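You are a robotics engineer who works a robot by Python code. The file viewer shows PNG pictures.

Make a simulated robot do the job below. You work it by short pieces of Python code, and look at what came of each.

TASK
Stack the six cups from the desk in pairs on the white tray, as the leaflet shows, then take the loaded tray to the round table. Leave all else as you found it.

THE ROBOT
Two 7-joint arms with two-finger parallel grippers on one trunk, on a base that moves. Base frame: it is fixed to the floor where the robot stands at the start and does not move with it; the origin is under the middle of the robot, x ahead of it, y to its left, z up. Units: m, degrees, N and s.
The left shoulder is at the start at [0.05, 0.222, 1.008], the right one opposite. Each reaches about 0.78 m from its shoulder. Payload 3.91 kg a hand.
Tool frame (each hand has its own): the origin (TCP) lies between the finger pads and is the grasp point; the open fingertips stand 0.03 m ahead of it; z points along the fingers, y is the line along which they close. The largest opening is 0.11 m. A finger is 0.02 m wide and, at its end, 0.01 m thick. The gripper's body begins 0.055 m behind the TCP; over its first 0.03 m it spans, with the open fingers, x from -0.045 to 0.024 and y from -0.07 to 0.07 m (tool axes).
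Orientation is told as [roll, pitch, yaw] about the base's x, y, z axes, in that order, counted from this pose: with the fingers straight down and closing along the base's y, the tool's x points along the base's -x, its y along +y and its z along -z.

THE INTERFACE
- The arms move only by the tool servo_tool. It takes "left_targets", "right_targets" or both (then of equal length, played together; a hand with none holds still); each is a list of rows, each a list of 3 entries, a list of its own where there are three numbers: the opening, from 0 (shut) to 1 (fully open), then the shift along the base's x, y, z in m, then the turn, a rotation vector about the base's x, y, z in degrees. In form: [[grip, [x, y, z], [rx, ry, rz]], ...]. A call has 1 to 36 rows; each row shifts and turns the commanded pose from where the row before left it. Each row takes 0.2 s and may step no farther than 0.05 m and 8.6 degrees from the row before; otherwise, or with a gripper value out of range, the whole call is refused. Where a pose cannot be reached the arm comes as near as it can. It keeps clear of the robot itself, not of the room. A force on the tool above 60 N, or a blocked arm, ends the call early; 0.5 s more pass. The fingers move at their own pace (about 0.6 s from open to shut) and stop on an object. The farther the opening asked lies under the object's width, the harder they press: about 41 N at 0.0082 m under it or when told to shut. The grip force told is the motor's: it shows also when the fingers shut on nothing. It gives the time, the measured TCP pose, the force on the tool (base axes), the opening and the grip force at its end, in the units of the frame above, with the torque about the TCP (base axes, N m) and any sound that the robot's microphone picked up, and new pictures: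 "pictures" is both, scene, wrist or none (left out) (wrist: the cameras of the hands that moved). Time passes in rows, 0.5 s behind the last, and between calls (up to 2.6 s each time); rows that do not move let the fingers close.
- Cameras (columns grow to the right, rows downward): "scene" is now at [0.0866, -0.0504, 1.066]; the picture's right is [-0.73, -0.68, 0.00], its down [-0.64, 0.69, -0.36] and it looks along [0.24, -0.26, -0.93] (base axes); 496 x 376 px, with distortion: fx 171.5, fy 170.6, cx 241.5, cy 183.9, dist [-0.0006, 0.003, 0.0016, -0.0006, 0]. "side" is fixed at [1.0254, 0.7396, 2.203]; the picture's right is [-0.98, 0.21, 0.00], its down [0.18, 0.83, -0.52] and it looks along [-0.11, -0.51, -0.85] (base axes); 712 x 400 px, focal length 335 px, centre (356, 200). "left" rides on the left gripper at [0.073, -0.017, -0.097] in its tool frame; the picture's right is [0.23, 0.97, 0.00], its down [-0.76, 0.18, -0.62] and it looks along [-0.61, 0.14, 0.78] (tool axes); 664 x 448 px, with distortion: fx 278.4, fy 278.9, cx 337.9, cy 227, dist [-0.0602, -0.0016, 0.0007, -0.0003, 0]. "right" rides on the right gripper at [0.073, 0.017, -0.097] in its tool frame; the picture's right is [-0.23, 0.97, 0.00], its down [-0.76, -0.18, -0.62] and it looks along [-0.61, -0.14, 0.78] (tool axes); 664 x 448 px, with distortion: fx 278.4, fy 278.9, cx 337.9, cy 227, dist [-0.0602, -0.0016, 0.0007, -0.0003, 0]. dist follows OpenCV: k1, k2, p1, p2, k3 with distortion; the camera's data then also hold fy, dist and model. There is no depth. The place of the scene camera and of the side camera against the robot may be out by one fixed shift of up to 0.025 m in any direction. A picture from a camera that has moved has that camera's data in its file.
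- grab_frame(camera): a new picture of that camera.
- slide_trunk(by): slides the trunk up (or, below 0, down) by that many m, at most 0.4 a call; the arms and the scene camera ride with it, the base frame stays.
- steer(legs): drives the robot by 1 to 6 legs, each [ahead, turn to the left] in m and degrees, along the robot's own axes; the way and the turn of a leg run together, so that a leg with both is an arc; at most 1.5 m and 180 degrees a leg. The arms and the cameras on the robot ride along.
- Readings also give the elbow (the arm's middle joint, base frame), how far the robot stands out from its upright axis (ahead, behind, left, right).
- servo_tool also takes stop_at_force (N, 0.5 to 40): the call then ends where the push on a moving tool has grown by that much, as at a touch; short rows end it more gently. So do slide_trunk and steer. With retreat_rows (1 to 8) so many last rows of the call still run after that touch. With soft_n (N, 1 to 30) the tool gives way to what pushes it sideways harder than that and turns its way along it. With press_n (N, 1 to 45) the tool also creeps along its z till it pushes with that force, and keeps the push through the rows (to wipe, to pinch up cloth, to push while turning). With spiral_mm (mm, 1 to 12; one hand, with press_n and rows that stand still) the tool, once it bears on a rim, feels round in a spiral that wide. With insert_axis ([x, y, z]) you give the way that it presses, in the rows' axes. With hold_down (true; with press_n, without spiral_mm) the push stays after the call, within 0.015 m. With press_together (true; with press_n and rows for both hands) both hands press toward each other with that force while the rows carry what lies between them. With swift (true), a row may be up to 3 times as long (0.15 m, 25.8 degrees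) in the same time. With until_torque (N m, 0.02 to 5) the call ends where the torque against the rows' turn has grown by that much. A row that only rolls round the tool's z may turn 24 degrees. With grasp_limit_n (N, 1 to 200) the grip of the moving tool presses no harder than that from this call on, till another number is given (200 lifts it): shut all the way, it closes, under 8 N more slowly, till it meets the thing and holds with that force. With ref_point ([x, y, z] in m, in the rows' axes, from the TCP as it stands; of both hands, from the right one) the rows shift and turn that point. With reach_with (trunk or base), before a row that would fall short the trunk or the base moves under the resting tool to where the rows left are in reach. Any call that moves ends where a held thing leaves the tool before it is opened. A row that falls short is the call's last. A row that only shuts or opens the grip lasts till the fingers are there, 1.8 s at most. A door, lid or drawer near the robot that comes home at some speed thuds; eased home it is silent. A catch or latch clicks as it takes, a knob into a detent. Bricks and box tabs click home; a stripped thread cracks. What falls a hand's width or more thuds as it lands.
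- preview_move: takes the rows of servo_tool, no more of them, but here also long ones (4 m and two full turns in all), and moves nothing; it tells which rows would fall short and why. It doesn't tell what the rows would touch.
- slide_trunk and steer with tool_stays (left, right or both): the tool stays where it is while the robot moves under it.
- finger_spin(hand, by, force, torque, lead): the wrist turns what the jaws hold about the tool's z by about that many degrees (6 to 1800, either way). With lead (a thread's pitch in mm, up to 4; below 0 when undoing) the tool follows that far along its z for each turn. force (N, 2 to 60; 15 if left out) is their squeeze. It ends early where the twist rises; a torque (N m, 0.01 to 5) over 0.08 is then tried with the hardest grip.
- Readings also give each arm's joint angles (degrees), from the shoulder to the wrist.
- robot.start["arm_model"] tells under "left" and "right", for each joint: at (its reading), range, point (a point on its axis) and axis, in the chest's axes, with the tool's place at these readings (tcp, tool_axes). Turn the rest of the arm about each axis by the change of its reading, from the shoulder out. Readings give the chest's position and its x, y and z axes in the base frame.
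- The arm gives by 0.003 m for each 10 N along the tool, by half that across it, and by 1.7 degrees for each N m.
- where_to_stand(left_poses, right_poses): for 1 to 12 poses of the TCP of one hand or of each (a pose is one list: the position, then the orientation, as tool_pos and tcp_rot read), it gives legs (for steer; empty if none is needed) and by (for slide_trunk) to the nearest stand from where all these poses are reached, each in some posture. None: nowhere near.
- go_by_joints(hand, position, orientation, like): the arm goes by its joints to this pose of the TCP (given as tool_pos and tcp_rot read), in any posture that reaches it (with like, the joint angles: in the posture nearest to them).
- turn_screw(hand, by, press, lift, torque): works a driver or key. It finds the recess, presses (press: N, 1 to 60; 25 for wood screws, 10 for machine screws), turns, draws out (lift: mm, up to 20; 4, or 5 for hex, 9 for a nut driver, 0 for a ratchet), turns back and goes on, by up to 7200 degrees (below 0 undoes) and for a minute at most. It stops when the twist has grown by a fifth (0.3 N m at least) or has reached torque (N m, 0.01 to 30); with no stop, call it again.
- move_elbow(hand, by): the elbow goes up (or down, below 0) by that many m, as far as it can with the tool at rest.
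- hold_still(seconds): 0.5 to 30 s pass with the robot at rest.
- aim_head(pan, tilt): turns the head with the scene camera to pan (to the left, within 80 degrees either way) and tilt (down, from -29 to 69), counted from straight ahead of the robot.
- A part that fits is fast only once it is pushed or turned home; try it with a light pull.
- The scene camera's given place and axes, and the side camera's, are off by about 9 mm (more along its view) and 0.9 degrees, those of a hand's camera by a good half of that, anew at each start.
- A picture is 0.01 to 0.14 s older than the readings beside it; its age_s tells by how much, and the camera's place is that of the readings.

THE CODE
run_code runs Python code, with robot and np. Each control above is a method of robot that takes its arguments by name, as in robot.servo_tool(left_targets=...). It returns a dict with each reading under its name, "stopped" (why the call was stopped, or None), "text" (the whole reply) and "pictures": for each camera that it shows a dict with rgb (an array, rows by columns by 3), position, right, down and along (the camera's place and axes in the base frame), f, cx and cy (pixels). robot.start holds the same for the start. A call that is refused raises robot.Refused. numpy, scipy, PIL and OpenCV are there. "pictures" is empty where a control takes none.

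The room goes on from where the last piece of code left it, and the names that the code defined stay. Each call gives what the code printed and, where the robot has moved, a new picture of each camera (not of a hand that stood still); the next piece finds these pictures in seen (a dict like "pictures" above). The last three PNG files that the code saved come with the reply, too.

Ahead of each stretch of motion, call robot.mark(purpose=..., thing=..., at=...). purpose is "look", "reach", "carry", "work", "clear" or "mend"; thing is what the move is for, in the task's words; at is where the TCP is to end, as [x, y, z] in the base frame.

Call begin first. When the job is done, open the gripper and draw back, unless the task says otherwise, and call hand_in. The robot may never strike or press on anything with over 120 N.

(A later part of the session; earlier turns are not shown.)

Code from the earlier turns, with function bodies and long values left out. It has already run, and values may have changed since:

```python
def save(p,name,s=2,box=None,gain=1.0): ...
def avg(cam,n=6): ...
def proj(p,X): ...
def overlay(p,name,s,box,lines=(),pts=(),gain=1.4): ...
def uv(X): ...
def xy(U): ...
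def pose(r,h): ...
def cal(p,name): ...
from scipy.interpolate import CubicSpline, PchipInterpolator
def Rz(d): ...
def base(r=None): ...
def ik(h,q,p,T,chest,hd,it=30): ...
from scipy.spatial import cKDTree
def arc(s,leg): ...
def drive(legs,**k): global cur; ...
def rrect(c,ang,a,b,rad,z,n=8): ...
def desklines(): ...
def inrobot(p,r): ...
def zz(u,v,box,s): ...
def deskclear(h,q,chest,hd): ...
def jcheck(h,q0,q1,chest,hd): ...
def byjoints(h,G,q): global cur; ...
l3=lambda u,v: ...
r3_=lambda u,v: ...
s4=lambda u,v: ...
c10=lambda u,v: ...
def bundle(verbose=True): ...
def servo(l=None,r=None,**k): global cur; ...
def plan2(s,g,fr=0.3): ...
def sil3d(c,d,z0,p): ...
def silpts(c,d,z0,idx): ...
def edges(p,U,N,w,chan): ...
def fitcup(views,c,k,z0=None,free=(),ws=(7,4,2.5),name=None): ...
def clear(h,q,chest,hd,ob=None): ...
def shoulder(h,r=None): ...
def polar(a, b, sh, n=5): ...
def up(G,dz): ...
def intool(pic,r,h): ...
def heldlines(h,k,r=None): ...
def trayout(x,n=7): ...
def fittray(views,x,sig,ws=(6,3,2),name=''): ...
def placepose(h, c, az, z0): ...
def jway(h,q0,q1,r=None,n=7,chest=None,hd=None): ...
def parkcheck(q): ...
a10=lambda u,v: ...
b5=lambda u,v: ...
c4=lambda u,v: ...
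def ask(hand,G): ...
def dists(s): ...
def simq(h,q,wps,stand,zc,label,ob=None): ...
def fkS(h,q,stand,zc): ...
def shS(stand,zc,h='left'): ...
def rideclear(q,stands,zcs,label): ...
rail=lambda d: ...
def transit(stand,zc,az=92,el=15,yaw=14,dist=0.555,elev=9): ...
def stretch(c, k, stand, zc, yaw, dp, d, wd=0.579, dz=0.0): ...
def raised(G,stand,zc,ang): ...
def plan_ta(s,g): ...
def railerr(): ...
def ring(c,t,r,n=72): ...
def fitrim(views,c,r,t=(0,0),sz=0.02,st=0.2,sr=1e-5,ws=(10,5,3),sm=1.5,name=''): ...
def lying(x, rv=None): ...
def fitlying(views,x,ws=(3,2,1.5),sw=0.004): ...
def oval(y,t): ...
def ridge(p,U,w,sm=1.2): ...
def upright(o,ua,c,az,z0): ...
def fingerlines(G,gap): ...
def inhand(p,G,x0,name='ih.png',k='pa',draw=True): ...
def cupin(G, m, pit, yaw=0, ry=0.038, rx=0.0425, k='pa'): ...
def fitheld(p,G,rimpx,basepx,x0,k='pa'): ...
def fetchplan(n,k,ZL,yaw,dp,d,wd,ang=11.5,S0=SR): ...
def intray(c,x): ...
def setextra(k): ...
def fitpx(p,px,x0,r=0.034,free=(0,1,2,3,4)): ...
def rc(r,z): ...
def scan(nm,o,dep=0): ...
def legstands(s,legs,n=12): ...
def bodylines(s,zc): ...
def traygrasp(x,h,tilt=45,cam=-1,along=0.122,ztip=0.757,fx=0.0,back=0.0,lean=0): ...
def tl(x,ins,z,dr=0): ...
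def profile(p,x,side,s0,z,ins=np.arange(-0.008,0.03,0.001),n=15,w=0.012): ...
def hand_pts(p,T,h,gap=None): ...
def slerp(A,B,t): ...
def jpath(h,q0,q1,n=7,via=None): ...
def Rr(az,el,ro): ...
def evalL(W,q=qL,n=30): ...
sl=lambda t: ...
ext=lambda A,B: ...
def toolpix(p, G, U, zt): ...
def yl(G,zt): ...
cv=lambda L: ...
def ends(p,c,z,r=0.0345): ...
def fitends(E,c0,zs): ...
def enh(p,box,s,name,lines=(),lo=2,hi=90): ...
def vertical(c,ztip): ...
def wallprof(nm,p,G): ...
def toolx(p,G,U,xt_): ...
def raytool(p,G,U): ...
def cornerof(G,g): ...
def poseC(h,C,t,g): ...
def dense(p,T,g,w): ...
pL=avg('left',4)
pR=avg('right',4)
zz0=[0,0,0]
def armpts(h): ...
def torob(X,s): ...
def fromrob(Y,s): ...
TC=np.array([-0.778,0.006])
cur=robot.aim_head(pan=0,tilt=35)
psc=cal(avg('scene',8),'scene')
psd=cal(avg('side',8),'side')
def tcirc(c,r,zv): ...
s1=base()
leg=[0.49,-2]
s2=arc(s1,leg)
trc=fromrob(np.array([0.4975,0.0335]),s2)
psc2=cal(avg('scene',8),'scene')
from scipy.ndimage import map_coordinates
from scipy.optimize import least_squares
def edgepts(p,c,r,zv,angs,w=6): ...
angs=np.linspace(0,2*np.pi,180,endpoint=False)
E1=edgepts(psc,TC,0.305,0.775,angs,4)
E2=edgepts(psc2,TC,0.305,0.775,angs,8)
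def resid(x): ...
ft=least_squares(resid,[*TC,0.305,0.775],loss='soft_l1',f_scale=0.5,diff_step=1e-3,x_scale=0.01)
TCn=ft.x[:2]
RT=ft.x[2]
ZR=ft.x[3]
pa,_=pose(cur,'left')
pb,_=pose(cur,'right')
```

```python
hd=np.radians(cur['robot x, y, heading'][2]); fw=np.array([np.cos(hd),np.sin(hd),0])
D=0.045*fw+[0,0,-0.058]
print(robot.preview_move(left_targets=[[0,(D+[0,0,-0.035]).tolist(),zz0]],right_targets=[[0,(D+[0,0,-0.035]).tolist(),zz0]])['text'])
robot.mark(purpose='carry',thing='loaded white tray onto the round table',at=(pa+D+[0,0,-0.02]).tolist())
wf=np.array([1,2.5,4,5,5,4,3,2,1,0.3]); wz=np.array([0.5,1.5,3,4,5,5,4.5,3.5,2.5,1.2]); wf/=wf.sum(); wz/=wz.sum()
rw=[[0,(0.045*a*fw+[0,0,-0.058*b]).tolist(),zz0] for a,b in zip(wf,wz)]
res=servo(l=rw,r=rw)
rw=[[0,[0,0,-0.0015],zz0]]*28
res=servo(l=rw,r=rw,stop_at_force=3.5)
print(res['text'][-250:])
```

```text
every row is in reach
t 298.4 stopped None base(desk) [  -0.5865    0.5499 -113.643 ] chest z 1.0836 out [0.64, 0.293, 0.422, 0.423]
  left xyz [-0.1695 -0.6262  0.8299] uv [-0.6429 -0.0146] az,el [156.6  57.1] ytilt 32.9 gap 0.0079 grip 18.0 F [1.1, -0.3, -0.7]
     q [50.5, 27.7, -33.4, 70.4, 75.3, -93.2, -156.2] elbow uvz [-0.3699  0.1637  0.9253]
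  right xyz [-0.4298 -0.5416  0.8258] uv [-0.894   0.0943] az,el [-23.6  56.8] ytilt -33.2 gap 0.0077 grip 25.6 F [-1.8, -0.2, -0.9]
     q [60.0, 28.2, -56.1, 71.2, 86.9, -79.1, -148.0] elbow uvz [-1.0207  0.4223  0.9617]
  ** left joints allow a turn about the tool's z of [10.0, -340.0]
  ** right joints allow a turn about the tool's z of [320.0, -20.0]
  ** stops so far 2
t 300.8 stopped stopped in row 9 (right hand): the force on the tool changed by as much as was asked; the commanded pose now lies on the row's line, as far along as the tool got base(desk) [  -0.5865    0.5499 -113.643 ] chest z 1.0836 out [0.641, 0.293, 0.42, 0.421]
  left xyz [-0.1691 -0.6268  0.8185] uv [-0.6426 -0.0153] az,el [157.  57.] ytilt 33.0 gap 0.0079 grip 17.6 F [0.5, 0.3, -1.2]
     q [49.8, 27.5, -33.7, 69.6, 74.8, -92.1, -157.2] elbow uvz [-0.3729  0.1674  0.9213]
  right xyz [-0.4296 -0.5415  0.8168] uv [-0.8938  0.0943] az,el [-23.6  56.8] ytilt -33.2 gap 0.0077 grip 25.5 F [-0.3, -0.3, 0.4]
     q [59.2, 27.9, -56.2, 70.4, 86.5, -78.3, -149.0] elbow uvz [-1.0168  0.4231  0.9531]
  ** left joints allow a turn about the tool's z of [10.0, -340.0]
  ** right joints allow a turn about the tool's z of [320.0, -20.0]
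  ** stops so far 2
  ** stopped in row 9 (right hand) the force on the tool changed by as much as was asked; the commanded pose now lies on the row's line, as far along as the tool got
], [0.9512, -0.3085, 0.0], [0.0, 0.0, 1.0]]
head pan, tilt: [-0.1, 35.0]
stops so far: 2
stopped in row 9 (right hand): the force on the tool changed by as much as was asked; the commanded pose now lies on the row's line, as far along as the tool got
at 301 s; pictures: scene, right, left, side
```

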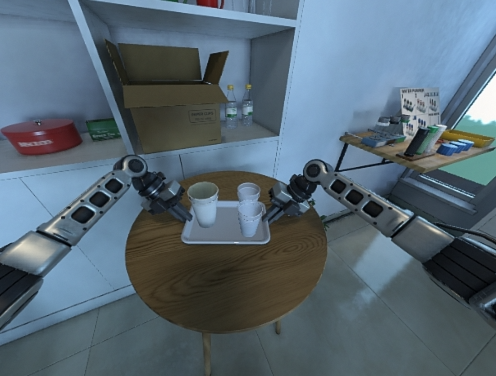

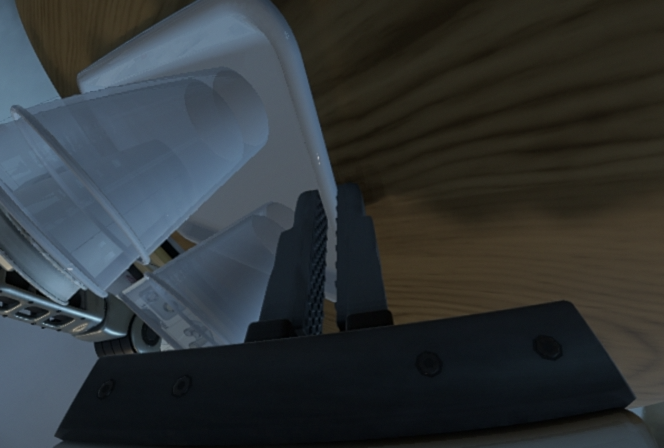

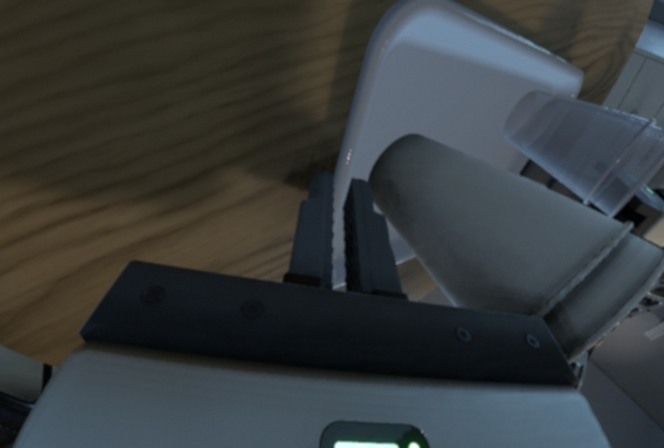

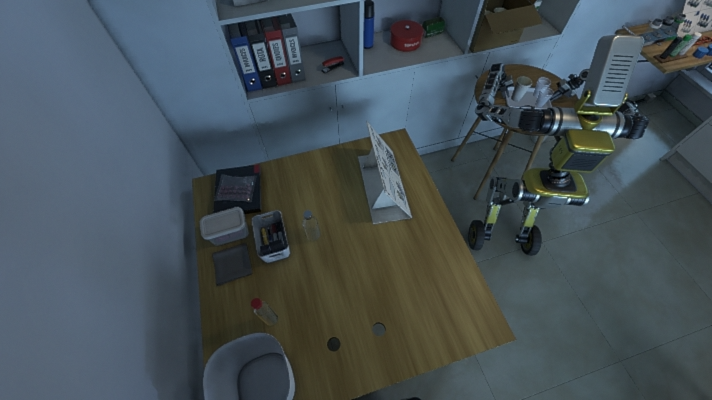

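```python
pa,Ta=pose(cur,'left'); pb,Tb=pose(cur,'right')
lf=np.array([-fw[1],fw[0],0]); UPV=np.array([0,0,1.])
def outrows(p,T,sg):
    zt=T[:,2]
    w=[(p,T),(p-0.035*zt,T),(p-0.075*zt+sg*0.02*lf,T),(p-0.11*zt+sg*0.07*lf-0.04*fw,T),(p-0.12*zt+sg*0.10*lf-0.14*fw,T)]
    P=np.array([a for a,b in w]); seg=np.linalg.norm(np.diff(P,axis=0),axis=1); s=np.r_[0,np.cumsum(seg)]
    st=np.array([0.002,0.005,0.008,0.011,0.015,0.02,0.027,0.032,0.035,0.035,0.03,0.02,0.01]); t=np.r_[0,np.cumsum(st)]; t*=s[-1]/t[-1]
    PP=PchipInterpolator(s,P)(t); g0=0.018/0.11
    out_=((PP-p)@lf)*sg
    G=np.clip(g0+(1-g0)*(out_-0.06)/0.09,g0,1)[1:]; G[-2:]=1
    return [[g0,zz0,zz0]]*2+[[float(G[i]),(PP[i+1]-PP[i]).tolist(),zz0] for i in range(len(G))],PP,G
rl,PPl,Gl=outrows(pa,Ta,1); rr,PPr,Gr=outrows(pb,Tb,-1)
print(np.c_[(PPl[1:]-pa)@fw,(PPl[1:]-pa)@lf,PPl[1:,2]-pa[2],Gl].round(3))
print(robot.preview_move(left_targets=rl,right_targets=rr)['text'])
for h,PP,T in (('left',PPl,Ta),('right',PPr,Tb)):
    q=cur[h+'_joint angles']
    for p in PP: q,e=ik(h,q,p,T,np.array(cur['chest position']),np.degrees(hd))
    print(h,np.round(q),e)
pL3=avg('left',4); pR3=avg('right',4)
im=np.vstack([np.hstack([pL['rgb'][100:300,230:430],pL3['rgb'][100:300,230:430]]),np.hstack([pR['rgb'][100:300,250:450],pR3['rgb'][100:300,250:450]])])
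save(im,'c.png',2.5,gain=1.5)
```

```text
[[-0.     0.001  0.002  0.164]
 [-0.     0.004  0.007  0.164]
 [-0.     0.008  0.015  0.164]
 [-0.     0.015  0.025  0.164]
 [ 0.     0.027  0.037  0.164]
 [ 0.002  0.044  0.052  0.164]
 [-0.003  0.069  0.067  0.246]
 [-0.019  0.1    0.082  0.536]
 [-0.041  0.13   0.092  0.813]
 [-0.069  0.15   0.097  0.997]
 [-0.102  0.16   0.1    1.   ]
 [-0.127  0.164  0.101  1.   ]
 [-0.141  0.165  0.101  1.   ]]
every row is in reach
left [  28.   62.   -8.   99.  100. -103. -156.] 9.362241558648179e-06
right [  48.   70.  -41.  107.  108.  -85. -148.] 3.47090285396477e-06
at 301 s; pictures: scene, side, c.png
```

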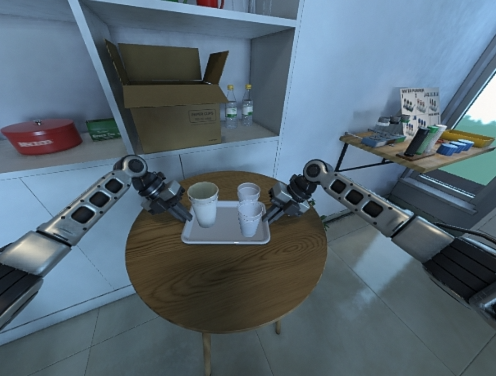

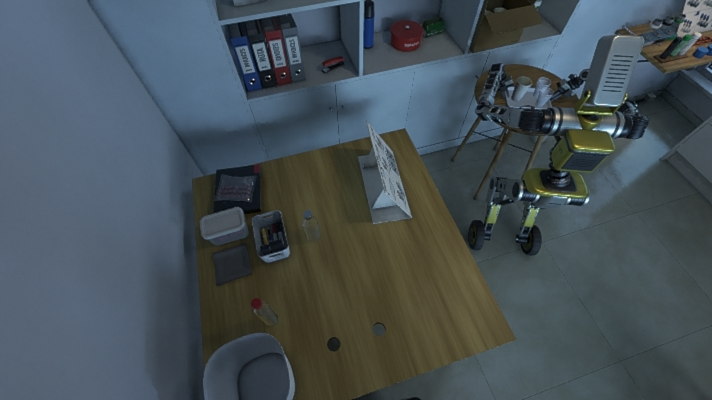

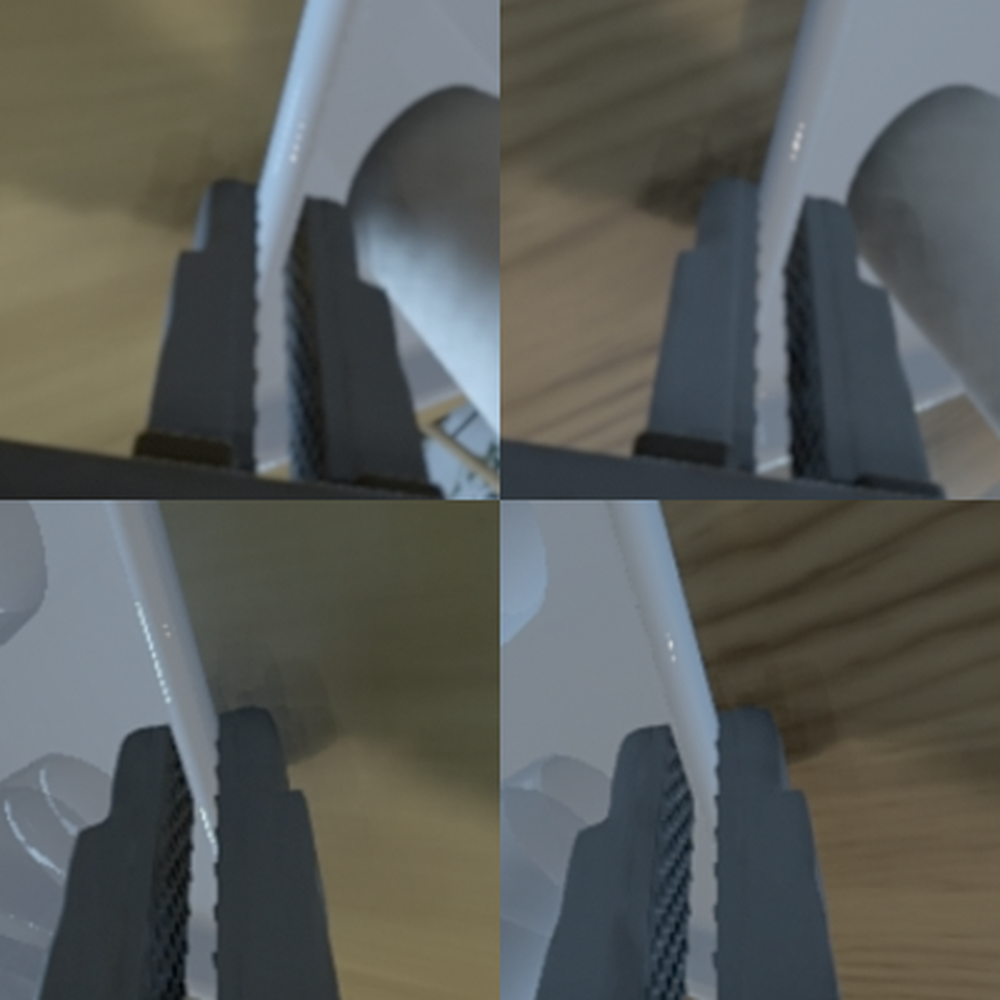

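```python
robot.mark(purpose='clear',thing='white tray',at=PPl[-1].tolist())
res=servo(l=rl[:2],r=rr[:2])
ok=min(res['left_finger_gap'],res['right_finger_gap'])>0.015 and max(np.linalg.norm(res['left_force']),np.linalg.norm(res['right_force']))<4
print(ok)
```

```text
t 301.6 stopped None base(desk) [  -0.5865    0.5499 -113.643 ] chest z 1.0836 out [0.641, 0.293, 0.42, 0.421]
  left xyz [-0.1691 -0.6268  0.8185] uv [-0.6426 -0.0153] az,el [157.  57.] ytilt 33.0 gap 0.0182 grip 0.1 F [-0.5, 0.7, -0.8]
     q [49.8, 27.5, -33.7, 69.6, 74.8, -92.1, -157.2] elbow uvz [-0.3729  0.1674  0.9213]
  right xyz [-0.4297 -0.5414  0.8166] uv [-0.8939  0.0945] az,el [-23.6  56.8] ytilt -33.2 gap 0.0182 grip 0.1 F [0.1, 0.4, -0.4]
     q [59.2, 27.9, -56.2, 70.3, 86.5, -78.3, -149.0] elbow uvz [-1.0168  0.4231  0.9531]
  ** left_mean force [-0.01, 0.23, -0.23]
  ** right_mean force [-0.07, 0.22, -0.03]
  ** left joints allow a turn about the tool's z of [10.0, -340.0]
  ** right joints allow a turn about the tool's z of [320.0, -20.0]
  ** stops so far 2
True
at 302 s; pictures: scene, right, left, side
```

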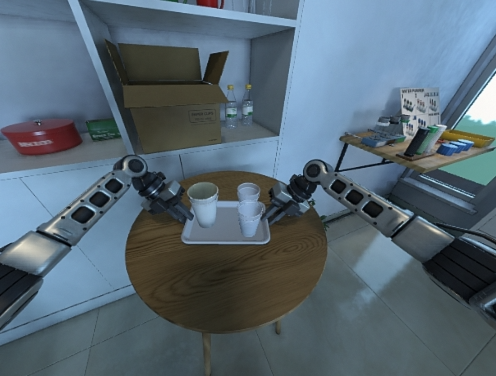

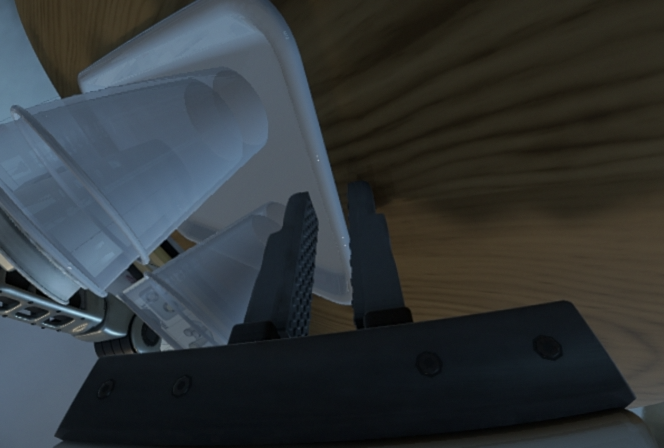

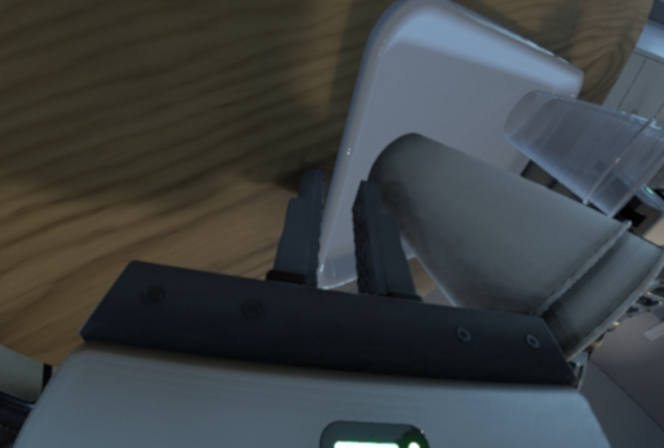

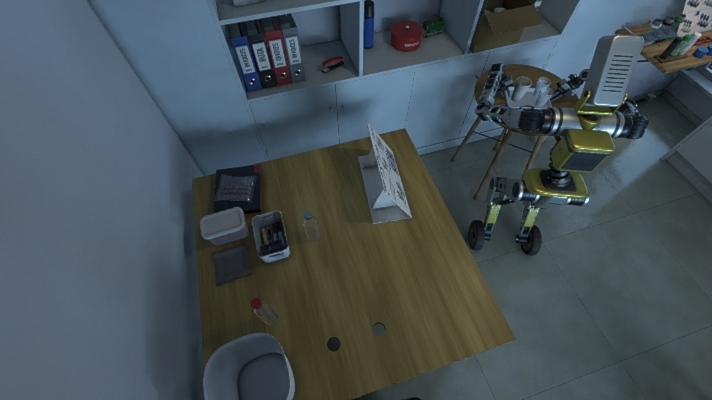

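```python
res=servo(l=rl[2:],r=rr[2:])
psc3=cal(avg('scene',8),'scene')
save(psc3,'a.png',7,(160,160,300,270),gain=1.3)
pL4=avg('left',5); pR4=avg('right',5)
save(pL4,'l.png',1.5,gain=1.3); save(pR4,'r.png',1.5,gain=1.3)
```

```text
t 304.6 stopped None base(desk) [  -0.5865    0.5499 -113.643 ] chest z 1.0838 out [0.5, 0.293, 0.563, 0.567]
  left xyz [ 0.0331 -0.5447  0.9204] uv [-0.4335  0.0473] az,el [156.6  57.1] ytilt 32.9 gap 0.1095 grip 0.2 F [0.1, -0.8, -0.1]
     q [33.0, 69.1, -19.4, 98.4, 106.1, -96.2, -157.4] elbow uvz [-0.1792  0.2352  0.9971]
  right xyz [-0.543 -0.355  0.918] uv [-0.989   0.2908] az,el [-23.7  56.8] ytilt -33.2 gap 0.1101 grip 0.1 F [0.4, 0.5, -0.2]
     q [48.0, 70.2, -40.9, 107.6, 108.1, -84.5, -147.8] elbow uvz [-1.0996  0.615   1.0225]
  ** left joints allow a turn about the tool's z of [10.0, -330.0]
  ** right joints allow a turn about the tool's z of [320.0, -20.0]
  ** stops so far 2
at 305 s; pictures: scene, right, left, side, a.png, l.png, r.png
```

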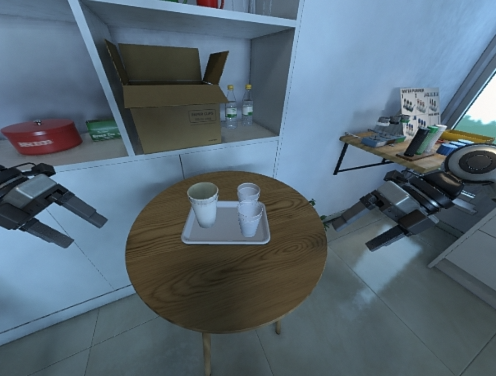

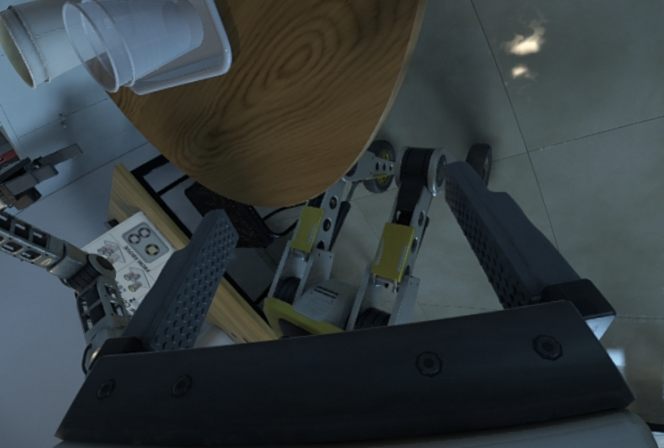

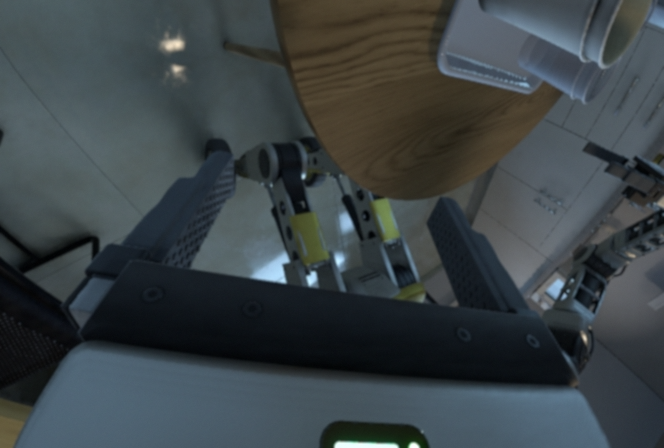

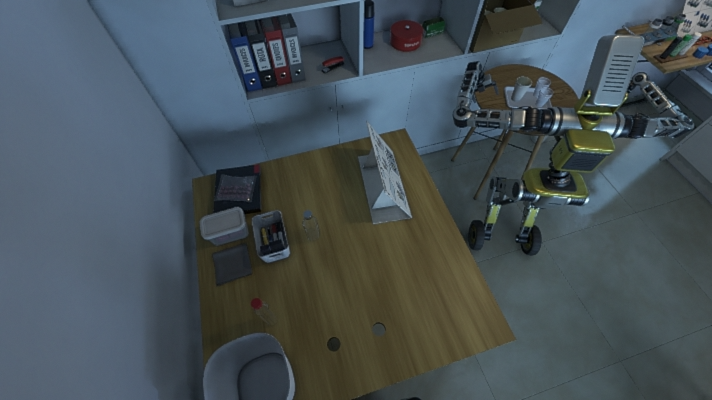

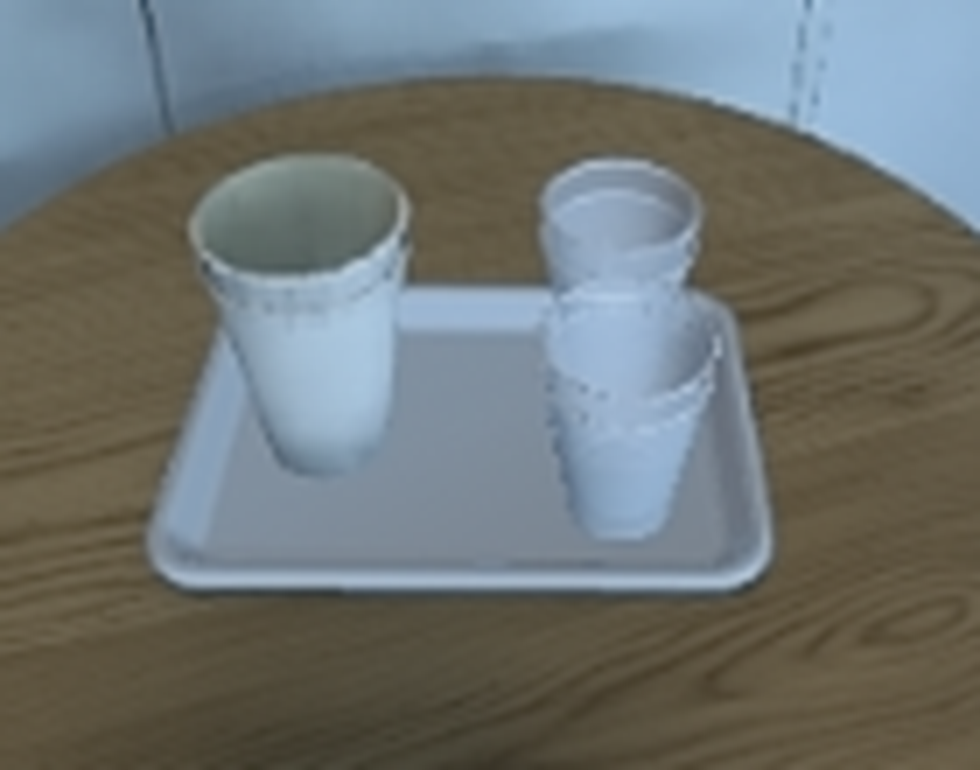

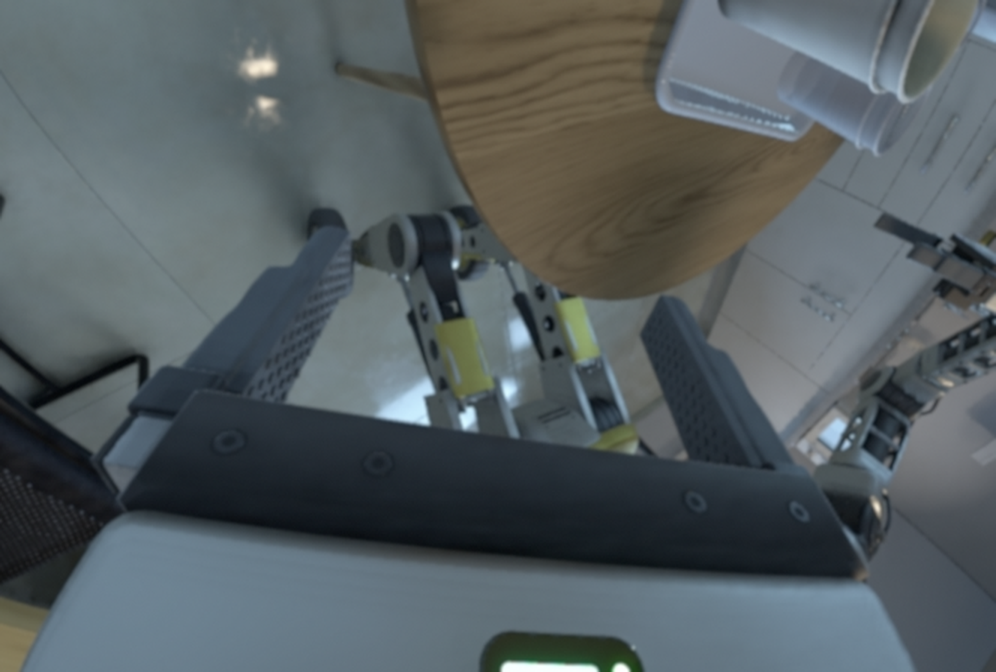

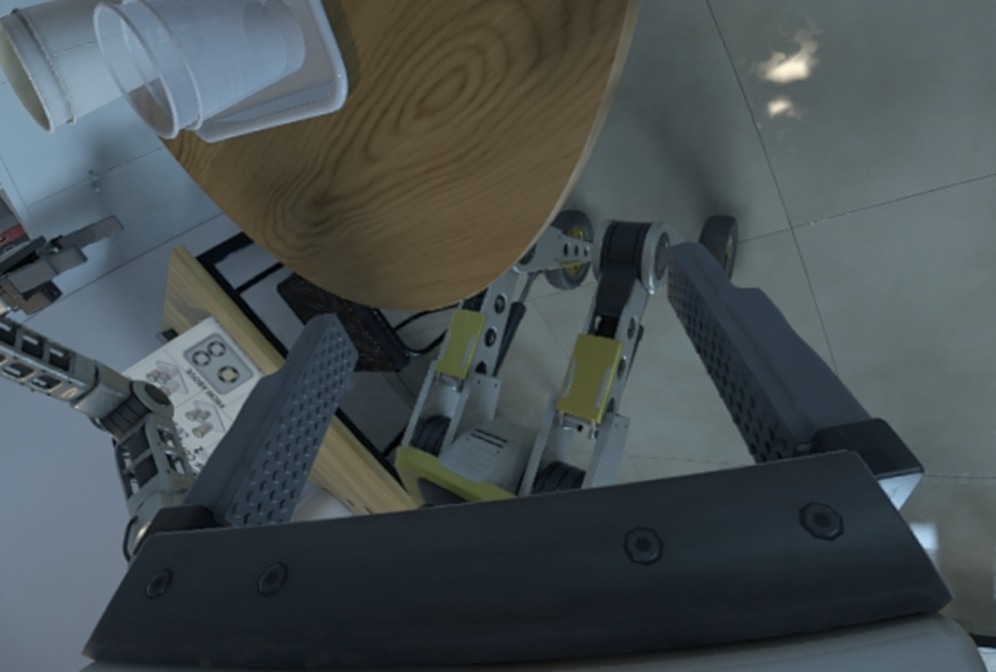

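```python
sd=avg('side',6)['rgb']; s00=robot.start['pictures']['side']['rgb'].astype(float)
save(np.vstack([s00,sd]),'a.png',1.6,gain=1.3)
```

```text
at 305 s; pictures: a.png
```

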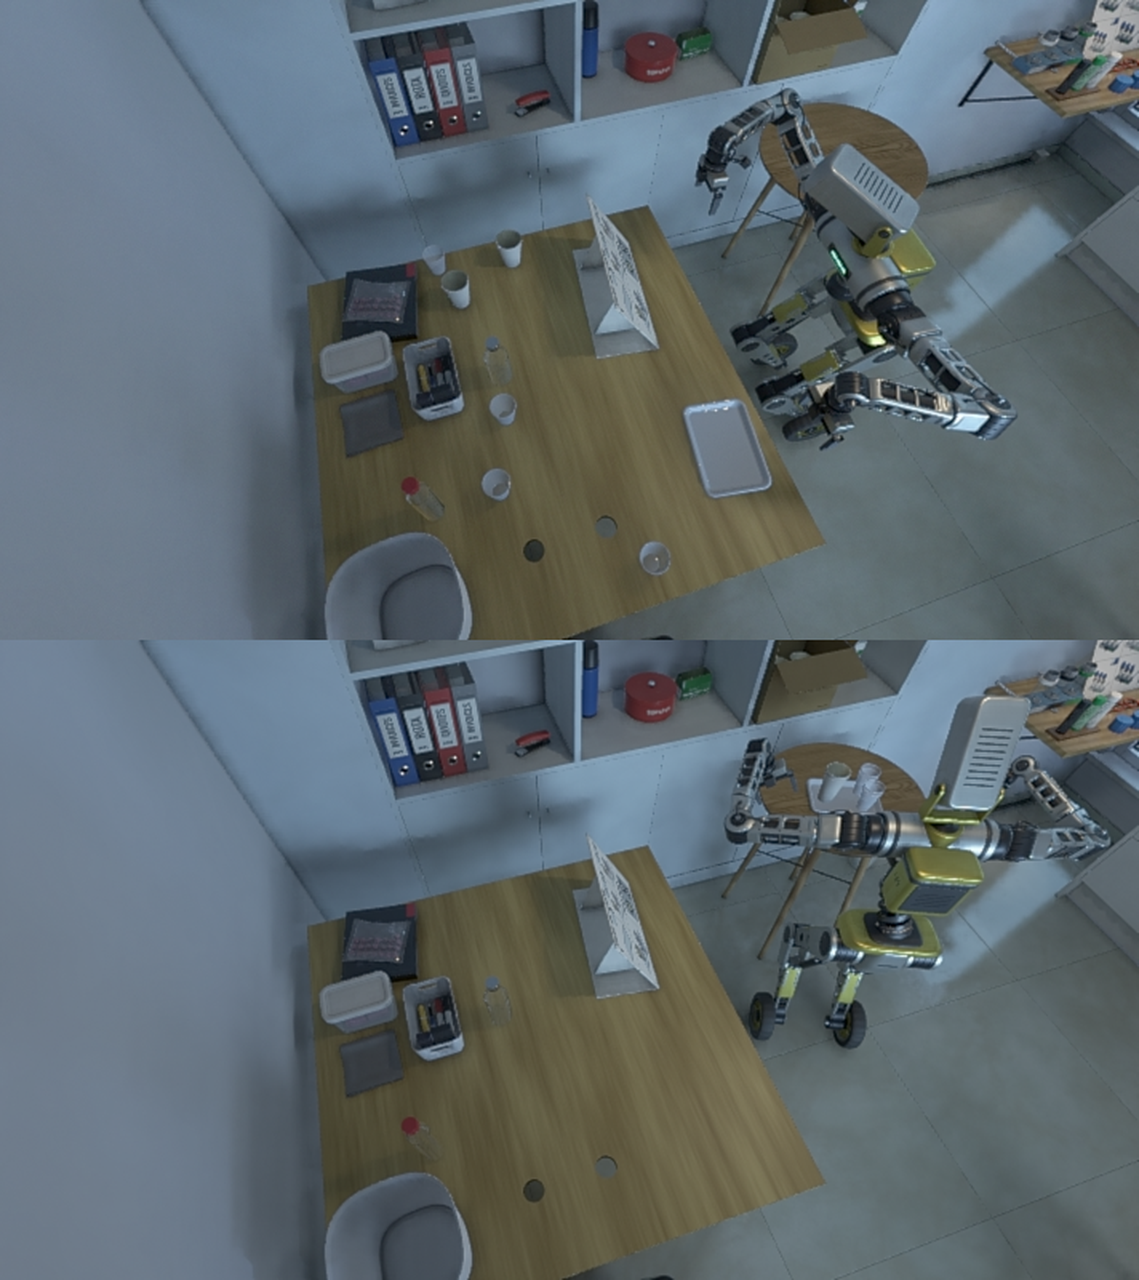

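Request:
hand_in()

```text
Handed in.
```

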